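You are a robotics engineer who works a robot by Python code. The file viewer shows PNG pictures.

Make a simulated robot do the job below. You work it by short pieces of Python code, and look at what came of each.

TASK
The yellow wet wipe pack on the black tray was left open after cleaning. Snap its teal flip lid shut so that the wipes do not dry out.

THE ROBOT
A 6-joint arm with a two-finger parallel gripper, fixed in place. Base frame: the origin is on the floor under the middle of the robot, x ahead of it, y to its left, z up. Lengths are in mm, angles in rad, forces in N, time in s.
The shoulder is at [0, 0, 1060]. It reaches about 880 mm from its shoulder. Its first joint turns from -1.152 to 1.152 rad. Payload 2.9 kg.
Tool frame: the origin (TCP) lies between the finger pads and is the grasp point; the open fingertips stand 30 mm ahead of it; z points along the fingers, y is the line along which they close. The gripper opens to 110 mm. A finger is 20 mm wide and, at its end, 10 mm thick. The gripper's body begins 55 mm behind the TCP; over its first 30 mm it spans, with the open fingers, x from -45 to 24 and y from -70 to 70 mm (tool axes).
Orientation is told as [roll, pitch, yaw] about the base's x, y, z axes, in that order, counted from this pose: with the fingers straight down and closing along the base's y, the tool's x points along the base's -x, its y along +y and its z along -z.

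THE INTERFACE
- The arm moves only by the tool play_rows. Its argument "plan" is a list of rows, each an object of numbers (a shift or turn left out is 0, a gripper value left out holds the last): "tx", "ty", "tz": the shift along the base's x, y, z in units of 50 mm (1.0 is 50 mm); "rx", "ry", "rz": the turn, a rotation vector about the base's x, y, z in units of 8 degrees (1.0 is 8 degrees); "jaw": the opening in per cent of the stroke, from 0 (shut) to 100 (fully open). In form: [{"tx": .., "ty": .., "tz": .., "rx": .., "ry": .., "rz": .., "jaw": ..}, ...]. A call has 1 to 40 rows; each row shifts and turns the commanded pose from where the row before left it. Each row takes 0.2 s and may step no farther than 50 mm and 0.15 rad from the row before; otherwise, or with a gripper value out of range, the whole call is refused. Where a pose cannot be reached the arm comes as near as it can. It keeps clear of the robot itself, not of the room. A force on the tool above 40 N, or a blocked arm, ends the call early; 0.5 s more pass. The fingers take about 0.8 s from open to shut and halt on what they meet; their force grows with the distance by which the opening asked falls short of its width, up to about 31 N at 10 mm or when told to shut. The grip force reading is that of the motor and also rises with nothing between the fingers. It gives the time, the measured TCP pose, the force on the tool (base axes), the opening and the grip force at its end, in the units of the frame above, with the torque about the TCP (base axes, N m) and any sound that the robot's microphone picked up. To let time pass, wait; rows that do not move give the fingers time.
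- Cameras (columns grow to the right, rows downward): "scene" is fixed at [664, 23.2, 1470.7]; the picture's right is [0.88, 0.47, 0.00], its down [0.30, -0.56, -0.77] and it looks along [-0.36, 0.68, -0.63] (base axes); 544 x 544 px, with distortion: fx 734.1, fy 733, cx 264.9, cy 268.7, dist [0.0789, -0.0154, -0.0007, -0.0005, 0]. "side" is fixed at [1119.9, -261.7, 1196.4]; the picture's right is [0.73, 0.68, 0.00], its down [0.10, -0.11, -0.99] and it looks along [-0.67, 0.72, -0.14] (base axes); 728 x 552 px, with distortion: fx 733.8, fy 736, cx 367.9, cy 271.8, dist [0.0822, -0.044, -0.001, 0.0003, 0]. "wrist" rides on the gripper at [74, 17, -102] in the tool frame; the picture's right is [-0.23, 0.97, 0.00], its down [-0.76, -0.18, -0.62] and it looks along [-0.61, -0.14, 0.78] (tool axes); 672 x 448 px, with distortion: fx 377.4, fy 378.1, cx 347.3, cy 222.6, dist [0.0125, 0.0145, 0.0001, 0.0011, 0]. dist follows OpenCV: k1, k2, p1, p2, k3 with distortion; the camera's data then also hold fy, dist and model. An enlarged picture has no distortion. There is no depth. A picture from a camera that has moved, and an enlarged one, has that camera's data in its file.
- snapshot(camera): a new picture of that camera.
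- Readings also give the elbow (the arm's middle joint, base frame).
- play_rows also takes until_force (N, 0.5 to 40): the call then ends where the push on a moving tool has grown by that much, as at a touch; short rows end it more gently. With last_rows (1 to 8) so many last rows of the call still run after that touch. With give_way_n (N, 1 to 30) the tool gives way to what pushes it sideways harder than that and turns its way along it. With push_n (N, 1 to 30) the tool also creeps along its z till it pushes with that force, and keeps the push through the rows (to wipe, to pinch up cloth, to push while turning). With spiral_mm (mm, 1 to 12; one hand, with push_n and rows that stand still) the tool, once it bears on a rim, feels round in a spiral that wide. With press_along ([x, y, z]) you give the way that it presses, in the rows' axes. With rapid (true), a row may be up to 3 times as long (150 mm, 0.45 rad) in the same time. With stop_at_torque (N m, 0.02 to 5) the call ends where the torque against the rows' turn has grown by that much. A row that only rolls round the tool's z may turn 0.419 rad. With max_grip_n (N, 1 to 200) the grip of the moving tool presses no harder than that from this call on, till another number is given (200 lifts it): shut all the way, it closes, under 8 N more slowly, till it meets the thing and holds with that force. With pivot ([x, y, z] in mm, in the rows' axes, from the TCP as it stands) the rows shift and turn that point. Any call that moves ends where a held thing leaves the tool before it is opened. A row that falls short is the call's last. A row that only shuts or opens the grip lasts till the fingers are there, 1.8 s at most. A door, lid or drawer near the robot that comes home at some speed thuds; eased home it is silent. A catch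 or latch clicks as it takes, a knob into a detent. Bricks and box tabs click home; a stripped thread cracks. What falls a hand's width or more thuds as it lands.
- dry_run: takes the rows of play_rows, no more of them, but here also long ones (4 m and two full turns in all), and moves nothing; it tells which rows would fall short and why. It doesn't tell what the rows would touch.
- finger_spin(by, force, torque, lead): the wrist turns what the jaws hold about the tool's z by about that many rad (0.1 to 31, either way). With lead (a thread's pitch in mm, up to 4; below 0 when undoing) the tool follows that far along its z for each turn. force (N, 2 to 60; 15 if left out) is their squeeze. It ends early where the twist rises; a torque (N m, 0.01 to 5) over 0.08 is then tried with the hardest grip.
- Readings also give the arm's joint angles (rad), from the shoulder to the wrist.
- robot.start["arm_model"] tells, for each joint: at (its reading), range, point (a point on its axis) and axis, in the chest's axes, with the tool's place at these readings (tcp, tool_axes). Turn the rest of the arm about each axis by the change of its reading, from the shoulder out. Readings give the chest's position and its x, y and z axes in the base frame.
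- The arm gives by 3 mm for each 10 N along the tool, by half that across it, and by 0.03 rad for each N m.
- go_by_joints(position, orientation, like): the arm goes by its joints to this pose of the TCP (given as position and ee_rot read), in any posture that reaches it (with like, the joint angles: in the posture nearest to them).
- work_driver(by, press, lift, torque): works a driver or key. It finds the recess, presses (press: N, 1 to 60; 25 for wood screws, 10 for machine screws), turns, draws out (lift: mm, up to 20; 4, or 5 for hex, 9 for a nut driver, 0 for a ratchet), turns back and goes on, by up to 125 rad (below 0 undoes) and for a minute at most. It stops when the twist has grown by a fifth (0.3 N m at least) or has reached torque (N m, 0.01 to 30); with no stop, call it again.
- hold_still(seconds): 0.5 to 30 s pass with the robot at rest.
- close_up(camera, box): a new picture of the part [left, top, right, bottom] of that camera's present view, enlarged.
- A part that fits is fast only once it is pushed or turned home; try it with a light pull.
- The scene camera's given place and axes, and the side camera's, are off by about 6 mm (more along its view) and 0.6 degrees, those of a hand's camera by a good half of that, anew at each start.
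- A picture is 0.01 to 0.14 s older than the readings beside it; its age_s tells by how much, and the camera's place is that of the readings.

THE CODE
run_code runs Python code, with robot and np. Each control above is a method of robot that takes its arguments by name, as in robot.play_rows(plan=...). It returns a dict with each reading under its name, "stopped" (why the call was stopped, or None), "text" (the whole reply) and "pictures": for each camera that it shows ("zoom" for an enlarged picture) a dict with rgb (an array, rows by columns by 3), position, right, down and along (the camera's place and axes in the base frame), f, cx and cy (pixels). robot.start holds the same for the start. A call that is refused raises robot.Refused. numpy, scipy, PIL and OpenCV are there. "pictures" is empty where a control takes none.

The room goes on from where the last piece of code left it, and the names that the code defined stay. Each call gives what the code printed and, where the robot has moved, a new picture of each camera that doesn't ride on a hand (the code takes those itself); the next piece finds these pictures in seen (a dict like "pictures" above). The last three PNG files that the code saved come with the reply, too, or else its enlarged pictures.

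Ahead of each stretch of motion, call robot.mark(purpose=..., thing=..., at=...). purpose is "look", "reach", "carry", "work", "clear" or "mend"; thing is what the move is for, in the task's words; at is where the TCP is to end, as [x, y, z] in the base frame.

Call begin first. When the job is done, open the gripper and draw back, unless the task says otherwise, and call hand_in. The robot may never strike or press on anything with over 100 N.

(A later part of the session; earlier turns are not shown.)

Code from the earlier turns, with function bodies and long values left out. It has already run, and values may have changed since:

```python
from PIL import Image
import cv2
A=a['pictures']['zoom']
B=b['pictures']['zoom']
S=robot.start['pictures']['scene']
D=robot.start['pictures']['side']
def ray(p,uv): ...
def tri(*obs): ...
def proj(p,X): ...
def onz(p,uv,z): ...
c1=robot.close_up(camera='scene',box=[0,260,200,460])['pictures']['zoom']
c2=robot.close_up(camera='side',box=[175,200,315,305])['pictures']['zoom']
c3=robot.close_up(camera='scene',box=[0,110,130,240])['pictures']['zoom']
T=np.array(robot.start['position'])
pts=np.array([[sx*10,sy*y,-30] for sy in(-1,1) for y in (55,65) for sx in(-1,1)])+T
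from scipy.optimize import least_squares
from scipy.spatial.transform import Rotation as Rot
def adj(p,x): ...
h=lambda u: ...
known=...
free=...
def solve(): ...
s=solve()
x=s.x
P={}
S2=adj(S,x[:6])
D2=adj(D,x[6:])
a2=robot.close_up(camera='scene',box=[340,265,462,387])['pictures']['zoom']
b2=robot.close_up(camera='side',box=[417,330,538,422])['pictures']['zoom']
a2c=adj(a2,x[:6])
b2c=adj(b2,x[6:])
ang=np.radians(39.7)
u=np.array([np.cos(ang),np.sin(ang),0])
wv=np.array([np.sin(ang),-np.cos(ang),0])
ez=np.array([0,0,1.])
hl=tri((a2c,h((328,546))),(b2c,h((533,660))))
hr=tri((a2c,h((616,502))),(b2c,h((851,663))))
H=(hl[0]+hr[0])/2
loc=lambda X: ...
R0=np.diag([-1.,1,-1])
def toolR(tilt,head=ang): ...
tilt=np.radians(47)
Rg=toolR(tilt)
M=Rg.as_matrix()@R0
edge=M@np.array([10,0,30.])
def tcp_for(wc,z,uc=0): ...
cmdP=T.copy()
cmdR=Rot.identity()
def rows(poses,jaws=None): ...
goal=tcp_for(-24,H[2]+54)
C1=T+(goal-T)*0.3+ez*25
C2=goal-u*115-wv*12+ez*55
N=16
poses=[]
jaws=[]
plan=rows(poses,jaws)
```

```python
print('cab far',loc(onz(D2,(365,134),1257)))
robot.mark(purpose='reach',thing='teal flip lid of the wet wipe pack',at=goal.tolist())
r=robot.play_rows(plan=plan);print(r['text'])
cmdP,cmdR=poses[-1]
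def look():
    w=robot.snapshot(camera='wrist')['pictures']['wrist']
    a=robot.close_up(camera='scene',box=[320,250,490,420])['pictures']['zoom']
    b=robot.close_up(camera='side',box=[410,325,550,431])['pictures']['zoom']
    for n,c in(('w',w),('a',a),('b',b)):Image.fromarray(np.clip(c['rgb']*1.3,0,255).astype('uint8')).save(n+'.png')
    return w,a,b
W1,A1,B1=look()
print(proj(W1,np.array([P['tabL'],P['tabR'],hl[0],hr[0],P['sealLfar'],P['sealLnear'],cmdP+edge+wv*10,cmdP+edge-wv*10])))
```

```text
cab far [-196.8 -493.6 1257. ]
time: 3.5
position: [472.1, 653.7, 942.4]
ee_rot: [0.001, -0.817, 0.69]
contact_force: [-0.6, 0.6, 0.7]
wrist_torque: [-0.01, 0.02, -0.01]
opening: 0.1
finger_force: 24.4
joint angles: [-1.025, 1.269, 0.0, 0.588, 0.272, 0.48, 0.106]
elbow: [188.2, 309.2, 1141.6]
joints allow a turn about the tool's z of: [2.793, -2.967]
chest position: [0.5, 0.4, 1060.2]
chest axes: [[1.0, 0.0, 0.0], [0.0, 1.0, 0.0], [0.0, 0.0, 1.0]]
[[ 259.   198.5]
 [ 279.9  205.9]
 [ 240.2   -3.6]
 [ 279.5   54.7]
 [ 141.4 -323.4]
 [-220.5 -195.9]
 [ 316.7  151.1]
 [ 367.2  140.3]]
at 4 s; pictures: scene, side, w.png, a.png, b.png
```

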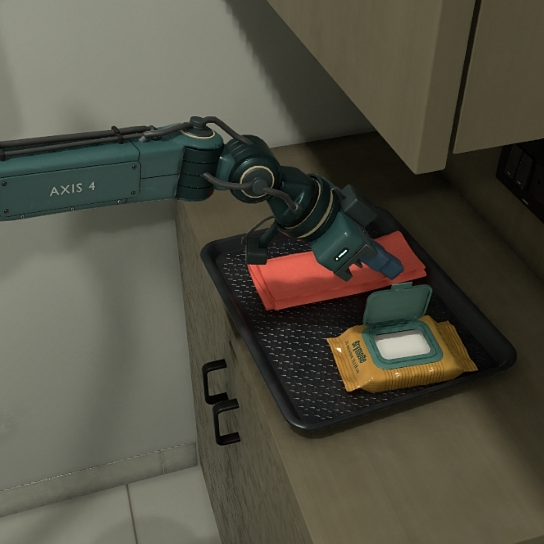

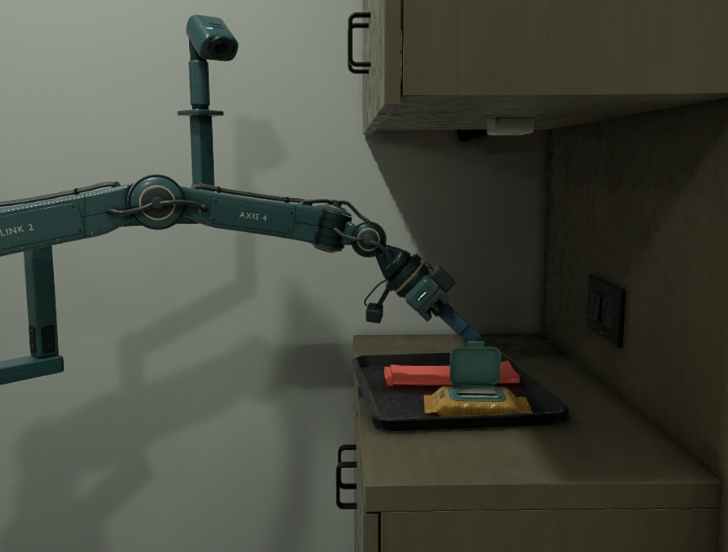

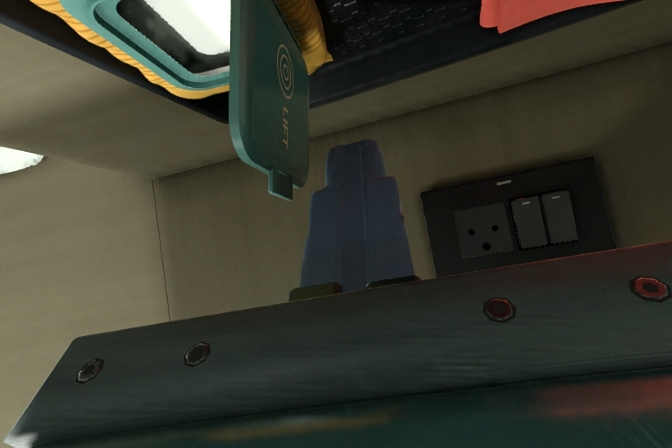

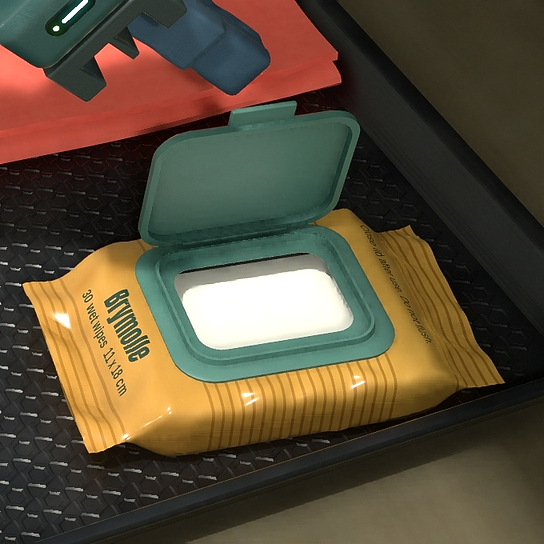

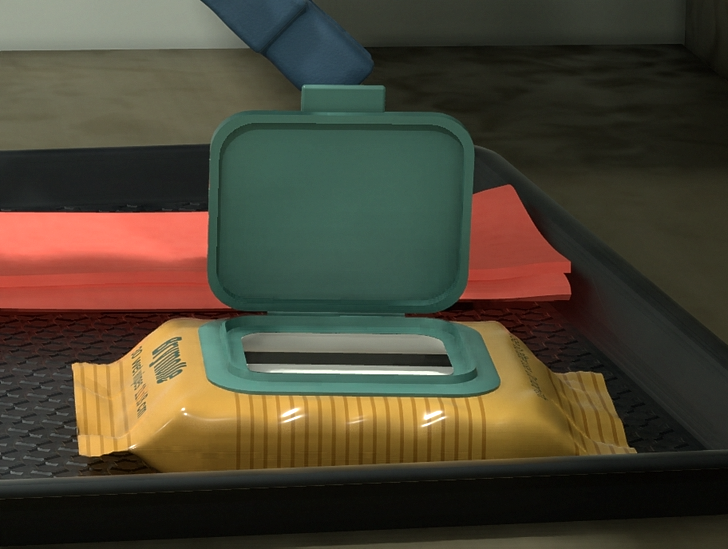

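```python
Tn=np.array(r['position']);Mn=Rot.from_euler('xyz',r['ee_rot']).as_matrix()@R0
e1=robot.close_up(camera='scene',box=[325,225,445,345])['pictures']['zoom']
e2=robot.close_up(camera='side',box=[395,280,516,372])['pictures']['zoom']
e3=robot.close_up(camera='wrist',box=[110,0,440,220])['pictures']['zoom']
tp=[[10,-10,30],[-10,-10,30],[-10,10,30],[10,10,30],[-10,0,30],[10,0,30]]
tp+=[R0@(P[k]-T) for k in('s0','s1')]
Q=np.vstack([Tn+np.array(tp)@Mn.T,P['tabL'],P['tabR']])
for n,c in (('c1',adj(e1,x[:6])),('c2',adj(e2,x[6:])),('c3',e3)):
    im=np.clip(c['rgb']*1.8,0,255).astype('uint8').copy()
    im=cv2.resize(im,None,fx=2,fy=2,interpolation=cv2.INTER_CUBIC)
    pp=proj(c,Q);print(n,(pp*2).round().tolist())
    for i,q in enumerate(pp):
        cv2.circle(im,tuple(int(v) for v in q*2),3,(255,0,0),-1);cv2.putText(im,str(i),tuple(int(v) for v in q*2+4),0,.5,(255,255,0))
    Image.fromarray(im).save(n+'.png')
```

```text
c1 [[614.0, 522.0], [731.0, 420.0], [678.0, 322.0], [563.0, 422.0], [704.0, 371.0], [588.0, 472.0], [413.0, 189.0], [358.0, 81.0], [606.0, 537.0], [790.0, 514.0]]
c2 [[944.0, 826.0], [1054.0, 716.0], [1039.0, 680.0], [931.0, 787.0], [1046.0, 698.0], [937.0, 806.0], [603.0, 194.0], [594.0, 165.0], [877.0, 730.0], [1067.0, 733.0]]
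c3 [[836.0, 595.0], [891.0, 768.0], [1083.0, 730.0], [1044.0, 550.0], [986.0, 749.0], [939.0, 573.0], [330.0, 1871.0], [641.0, 1842.0], [604.0, 806.0], [690.0, 837.0]]
at 4 s; pictures: c1.png, c2.png, c3.png
```

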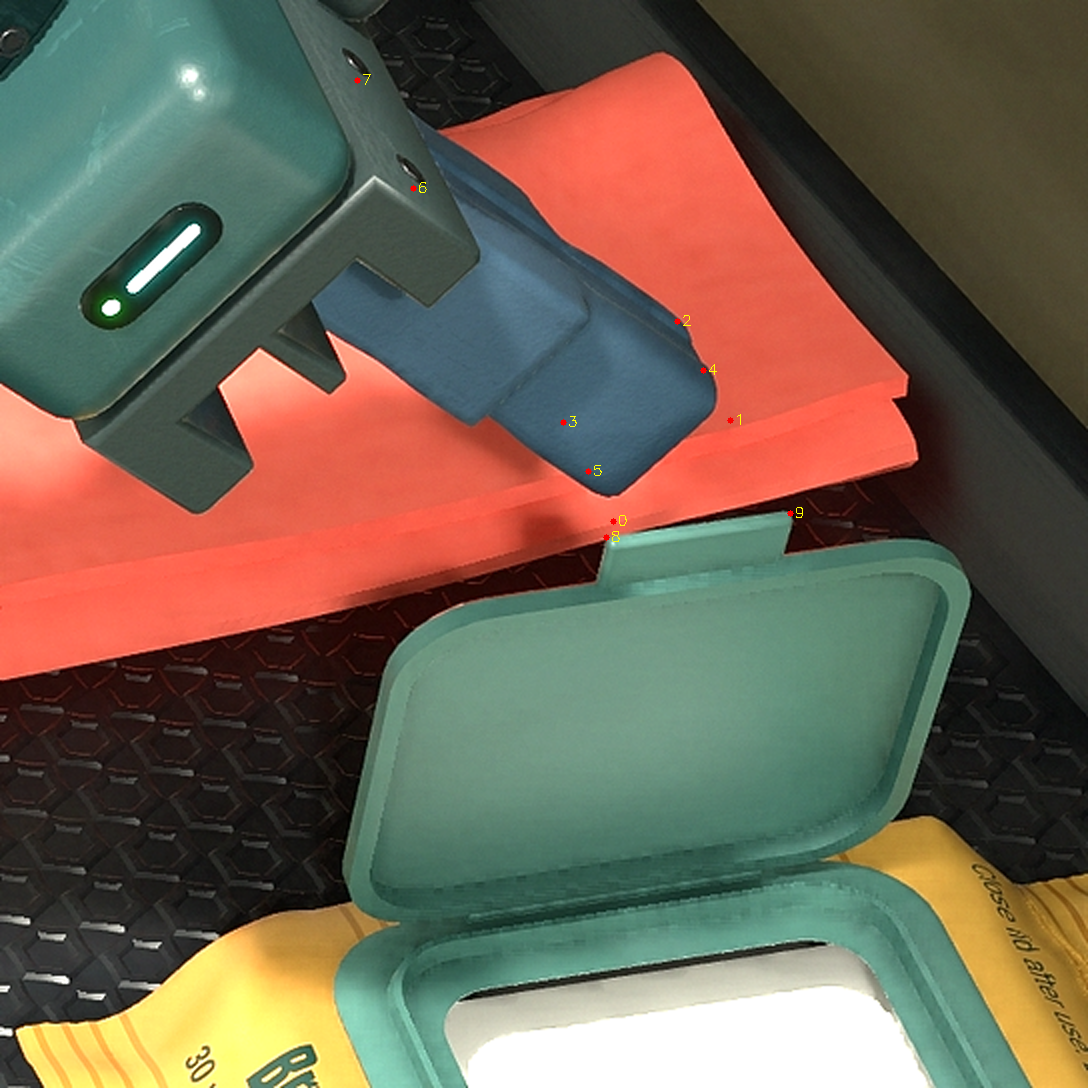

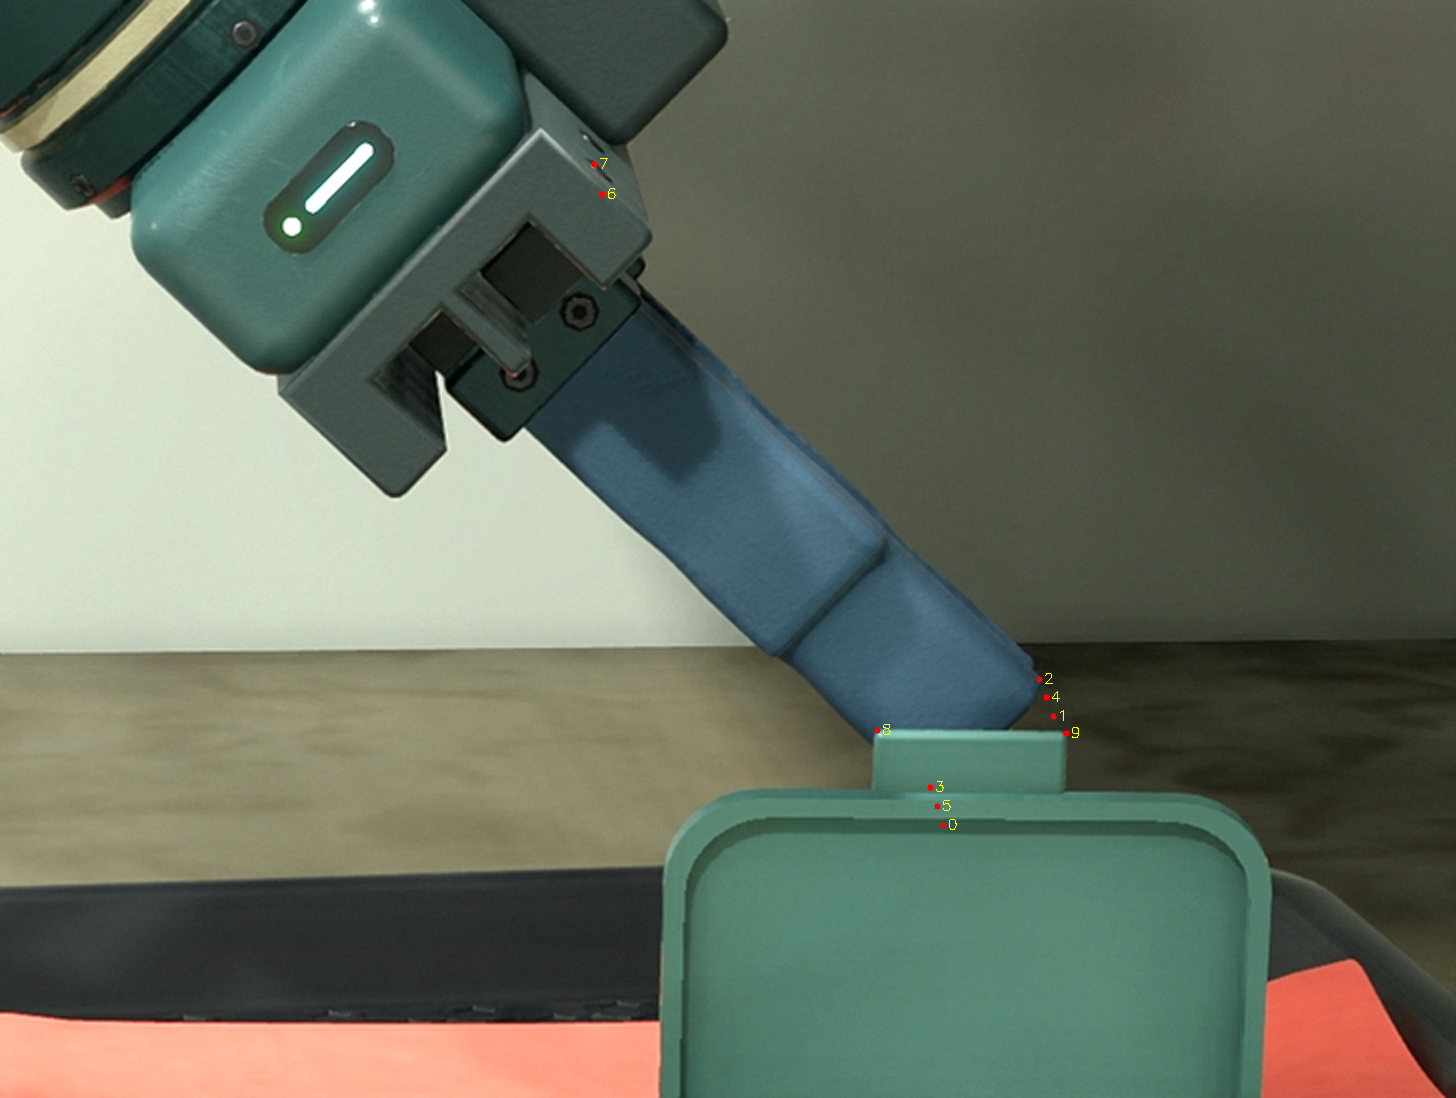

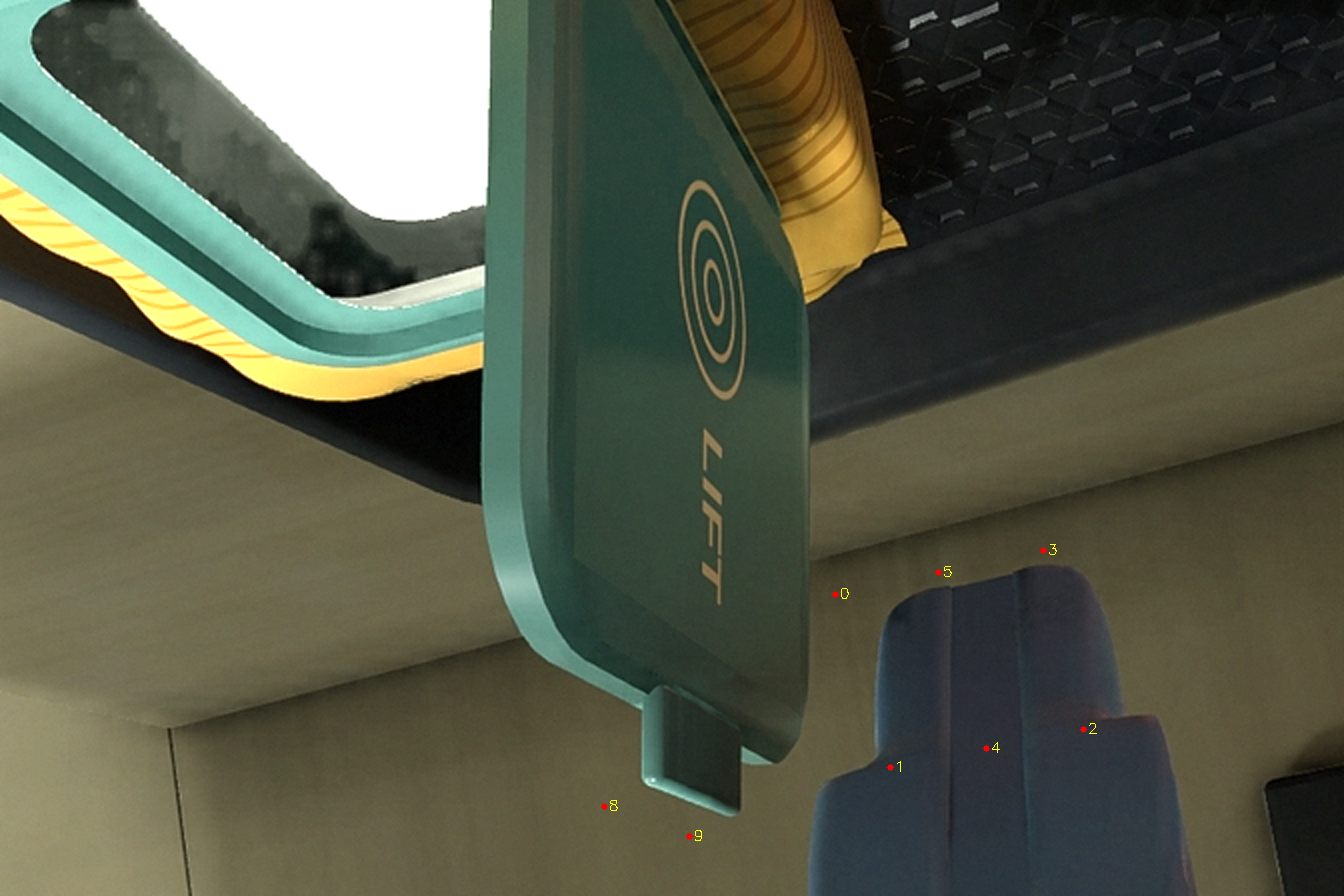

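```python
Hz=860.7
def arc(phi,rr,t=3.):
    p=np.radians(phi);return tcp_for(rr*np.cos(p)-t*np.sin(p)-9,Hz+rr*np.sin(p)+t*np.cos(p),1.5)
ps=[tcp_for(-20,915.3,.5),tcp_for(-13,914.2,1.)]
for phi in(86,77,67,57,47,37,28,20,14,11):ps.append(arc(phi,53+(86-phi)/75*5.5))
for p in ps:print(loc(p+edge))
robot.mark(purpose='work',thing='teal flip lid of the wet wipe pack',at=ps[-1].tolist())
r=robot.play_rows(plan=rows([(p,Rg) for p in ps]));print(r['text'])
cmdP=ps[-1]
W2,A3,B3=look()
```

```text
[  0.5 -20.  915.3]
[  1.  -13.  914.2]
[  1.5  -8.3 913.8]
[  1.5   0.1 913.7]
[  1.5   9.5 911.9]
[  1.5  18.5 908.6]
[  1.5  26.9 903.6]
[  1.5  34.4 897.2]
[  1.5  40.1 890.2]
[  1.5  44.3 883.3]
[  1.5  46.8 877.7]
[  1.5  47.9 874.8]
time: 6.2
position: [520.2, 599.7, 902.2]
ee_rot: [0.003, -0.818, 0.691]
contact_force: [-0.5, -0.3, 0.6]
wrist_torque: [-0.01, -0.01, -0.06]
opening: 0.1
finger_force: 24.2
joint angles: [-0.908, 1.243, 0.0, 0.784, 0.164, 0.304, 0.101]
elbow: [219.0, 282.3, 1150.3]
joints allow a turn about the tool's z of: [2.793, -2.967]
chest position: [0.5, 0.4, 1060.2]
chest axes: [[1.0, 0.0, 0.0], [0.0, 1.0, 0.0], [0.0, 0.0, 1.0]]
at 6 s; pictures: scene, side, w.png, a.png, b.png
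```

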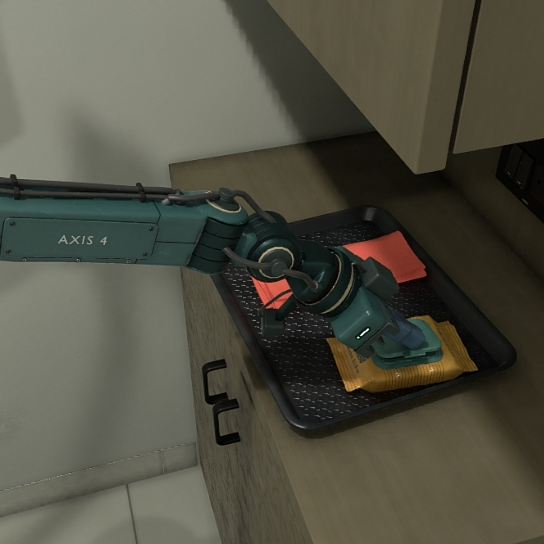

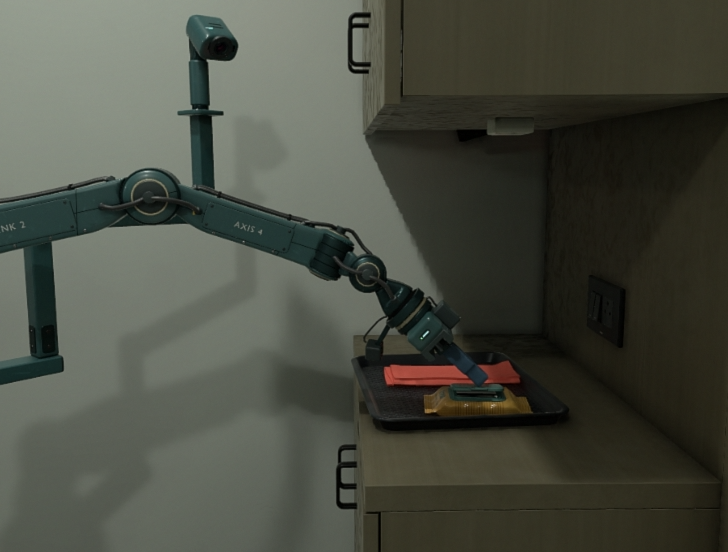

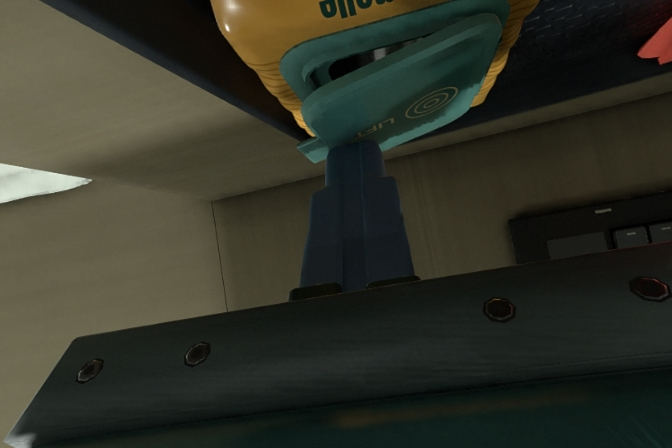

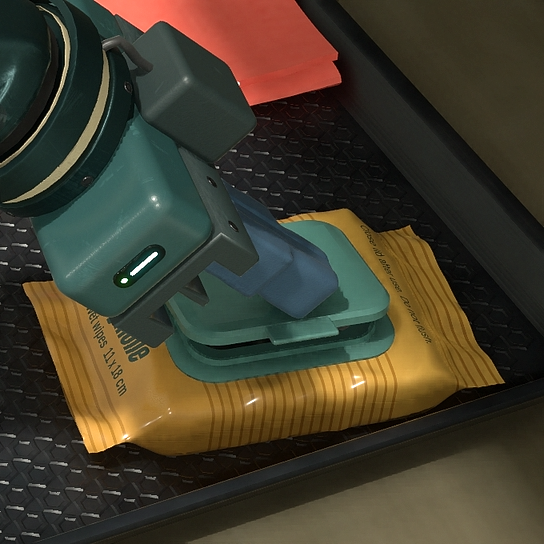

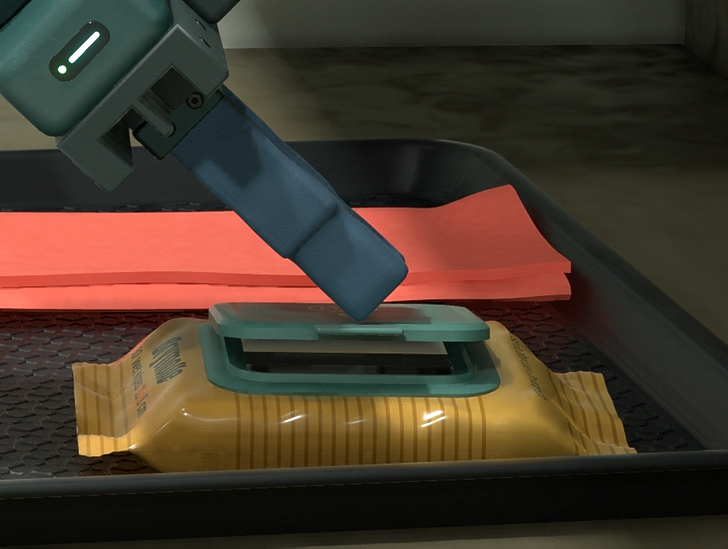

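```python
ps=[tcp_for(49.5,870.8,1.5),tcp_for(50.5,867.5,1.5),tcp_for(51,865,1.5)]+[tcp_for(51,865-1.5*i,1.5) for i in range(1,10)]
robot.mark(purpose='work',thing='teal flip lid of the wet wipe pack',at=tcp_for(51,859,1.5).tolist())
r=robot.play_rows(plan=rows([(p,Rg) for p in ps]),until_force=13);print(r['text'])
print(loc(np.array(r['position'])+Rot.from_euler('xyz',r['ee_rot']).as_matrix()@R0@[10,0,30.]))
W3,A4,B4=look()
```

```text
time: 9.4
position: [522.8, 597.4, 890.2]
ee_rot: [0.001, -0.83, 0.688]
contact_force: [-0.8, -0.3, 2.1]
wrist_torque: [0.02, -0.02, -0.06]
opening: 0.1
finger_force: 23.8
joint angles: [-0.904, 1.257, 0.0, 0.799, 0.162, 0.264, 0.105]
elbow: [221.0, 280.4, 1145.1]
joints allow a turn about the tool's z of: [2.793, -2.967]
chest position: [0.5, 0.4, 1060.2]
chest axes: [[1.0, 0.0, 0.0], [0.0, 1.0, 0.0], [0.0, 0.0, 1.0]]
heard: click
stopped in row 12: the force on the tool changed by as much as was asked; the commanded pose now lies on the row's line, as far along as the tool got
[  2.1  51.6 862.6]
at 9 s; pictures: scene, side, w.png, a.png, b.png
```

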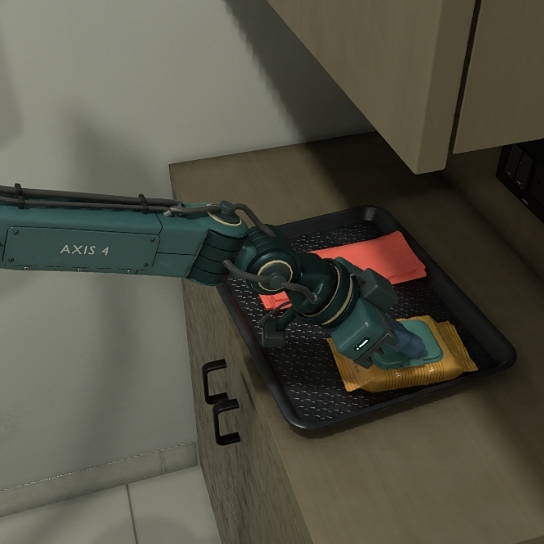

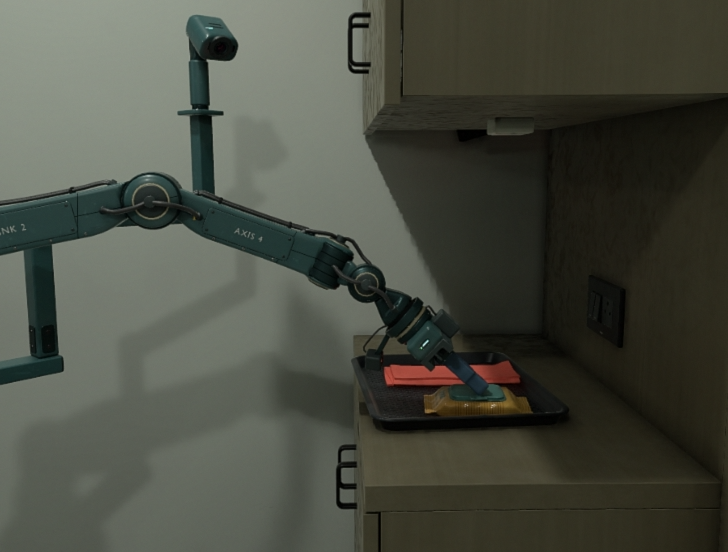

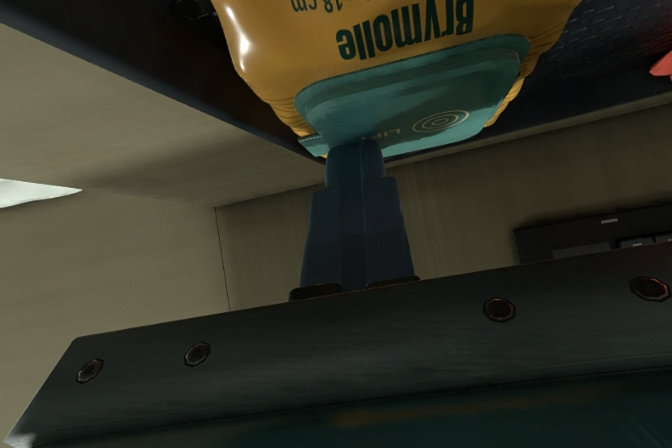

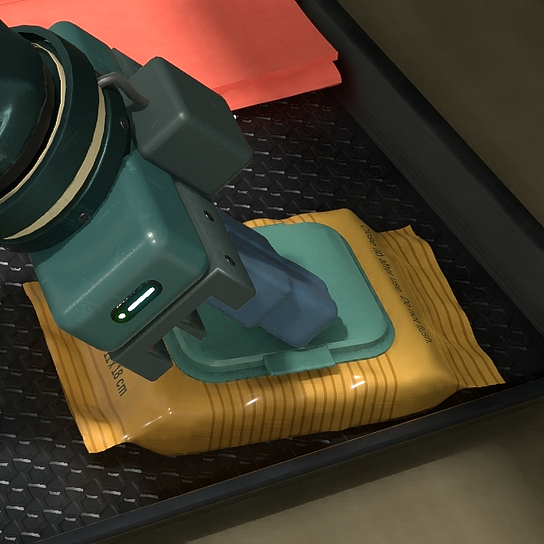

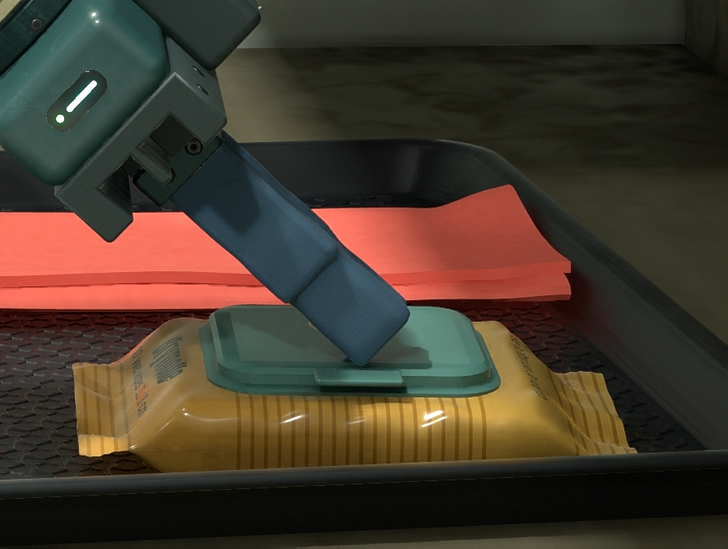

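```python
cmdP=np.array(r['position']);p0=cmdP.copy()
end=p0+ez*115-u*110;Cc=p0+ez*70-u*15
N=8;ps=[];jw=[]
for i in range(1,N+1):
    t=i/N;s_=3*t*t-2*t**3
    ps.append((1-s_)**2*p0+2*(1-s_)*s_*Cc+s_**2*end);jw.append(min(100,max(0,(i-1)*20)))
robot.mark(purpose='clear',thing='teal flip lid of the wet wipe pack',at=end.tolist())
r=robot.play_rows(plan=rows([(p,Rg) for p in ps],jw));print(r['text'])
W4,A5,B5=look()
```

```text
time: 11.3
position: [437.4, 527.2, 1005.6]
ee_rot: [-0.003, -0.82, 0.692]
contact_force: [0.5, -1.2, 0.5]
wrist_torque: [0.01, -0.01, -0.01]
opening: 110.1
finger_force: 0.1
joint angles: [-0.951, 0.761, 0.0, 1.45, 0.19, 0.124, 0.155]
elbow: [159.3, 224.5, 1308.2]
joints allow a turn about the tool's z of: [2.793, -3.142]
chest position: [0.5, 0.4, 1060.2]
chest axes: [[1.0, 0.0, 0.0], [0.0, 1.0, 0.0], [0.0, 0.0, 1.0]]
at 11 s; pictures: scene, side, w.png, a.png, b.png
```

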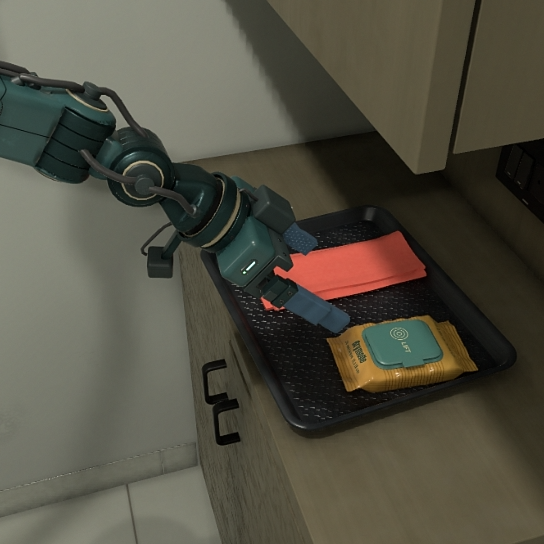

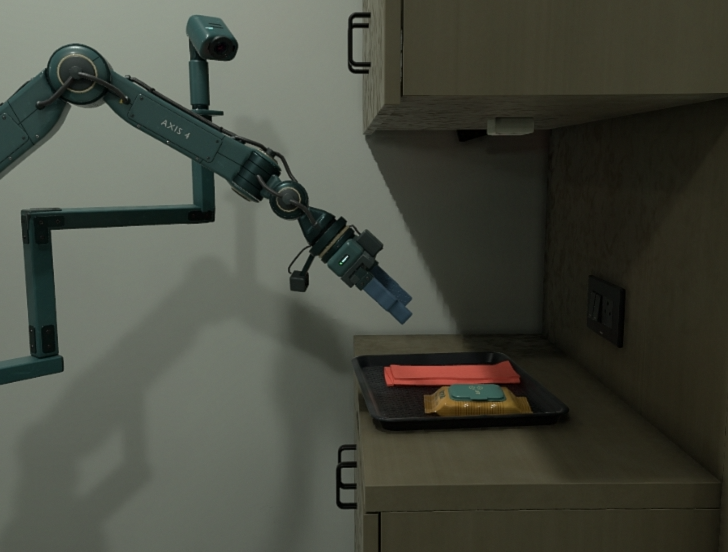

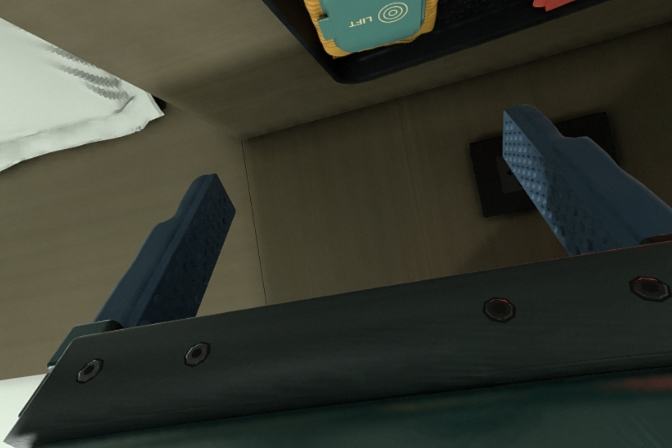

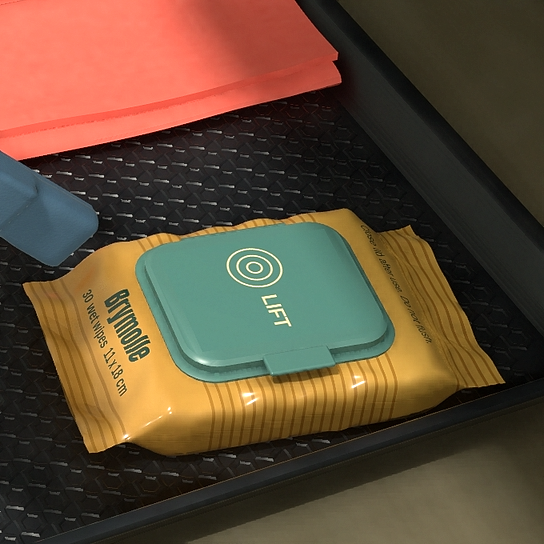

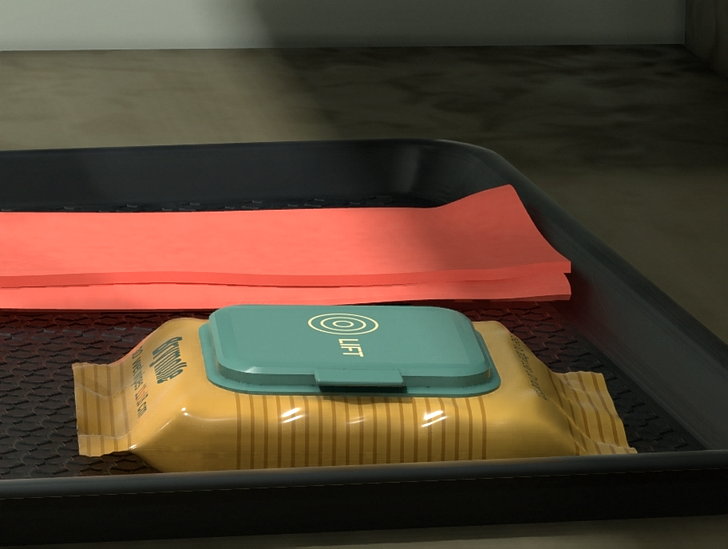

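Request:
hand_in()

```text
Handed in.
```

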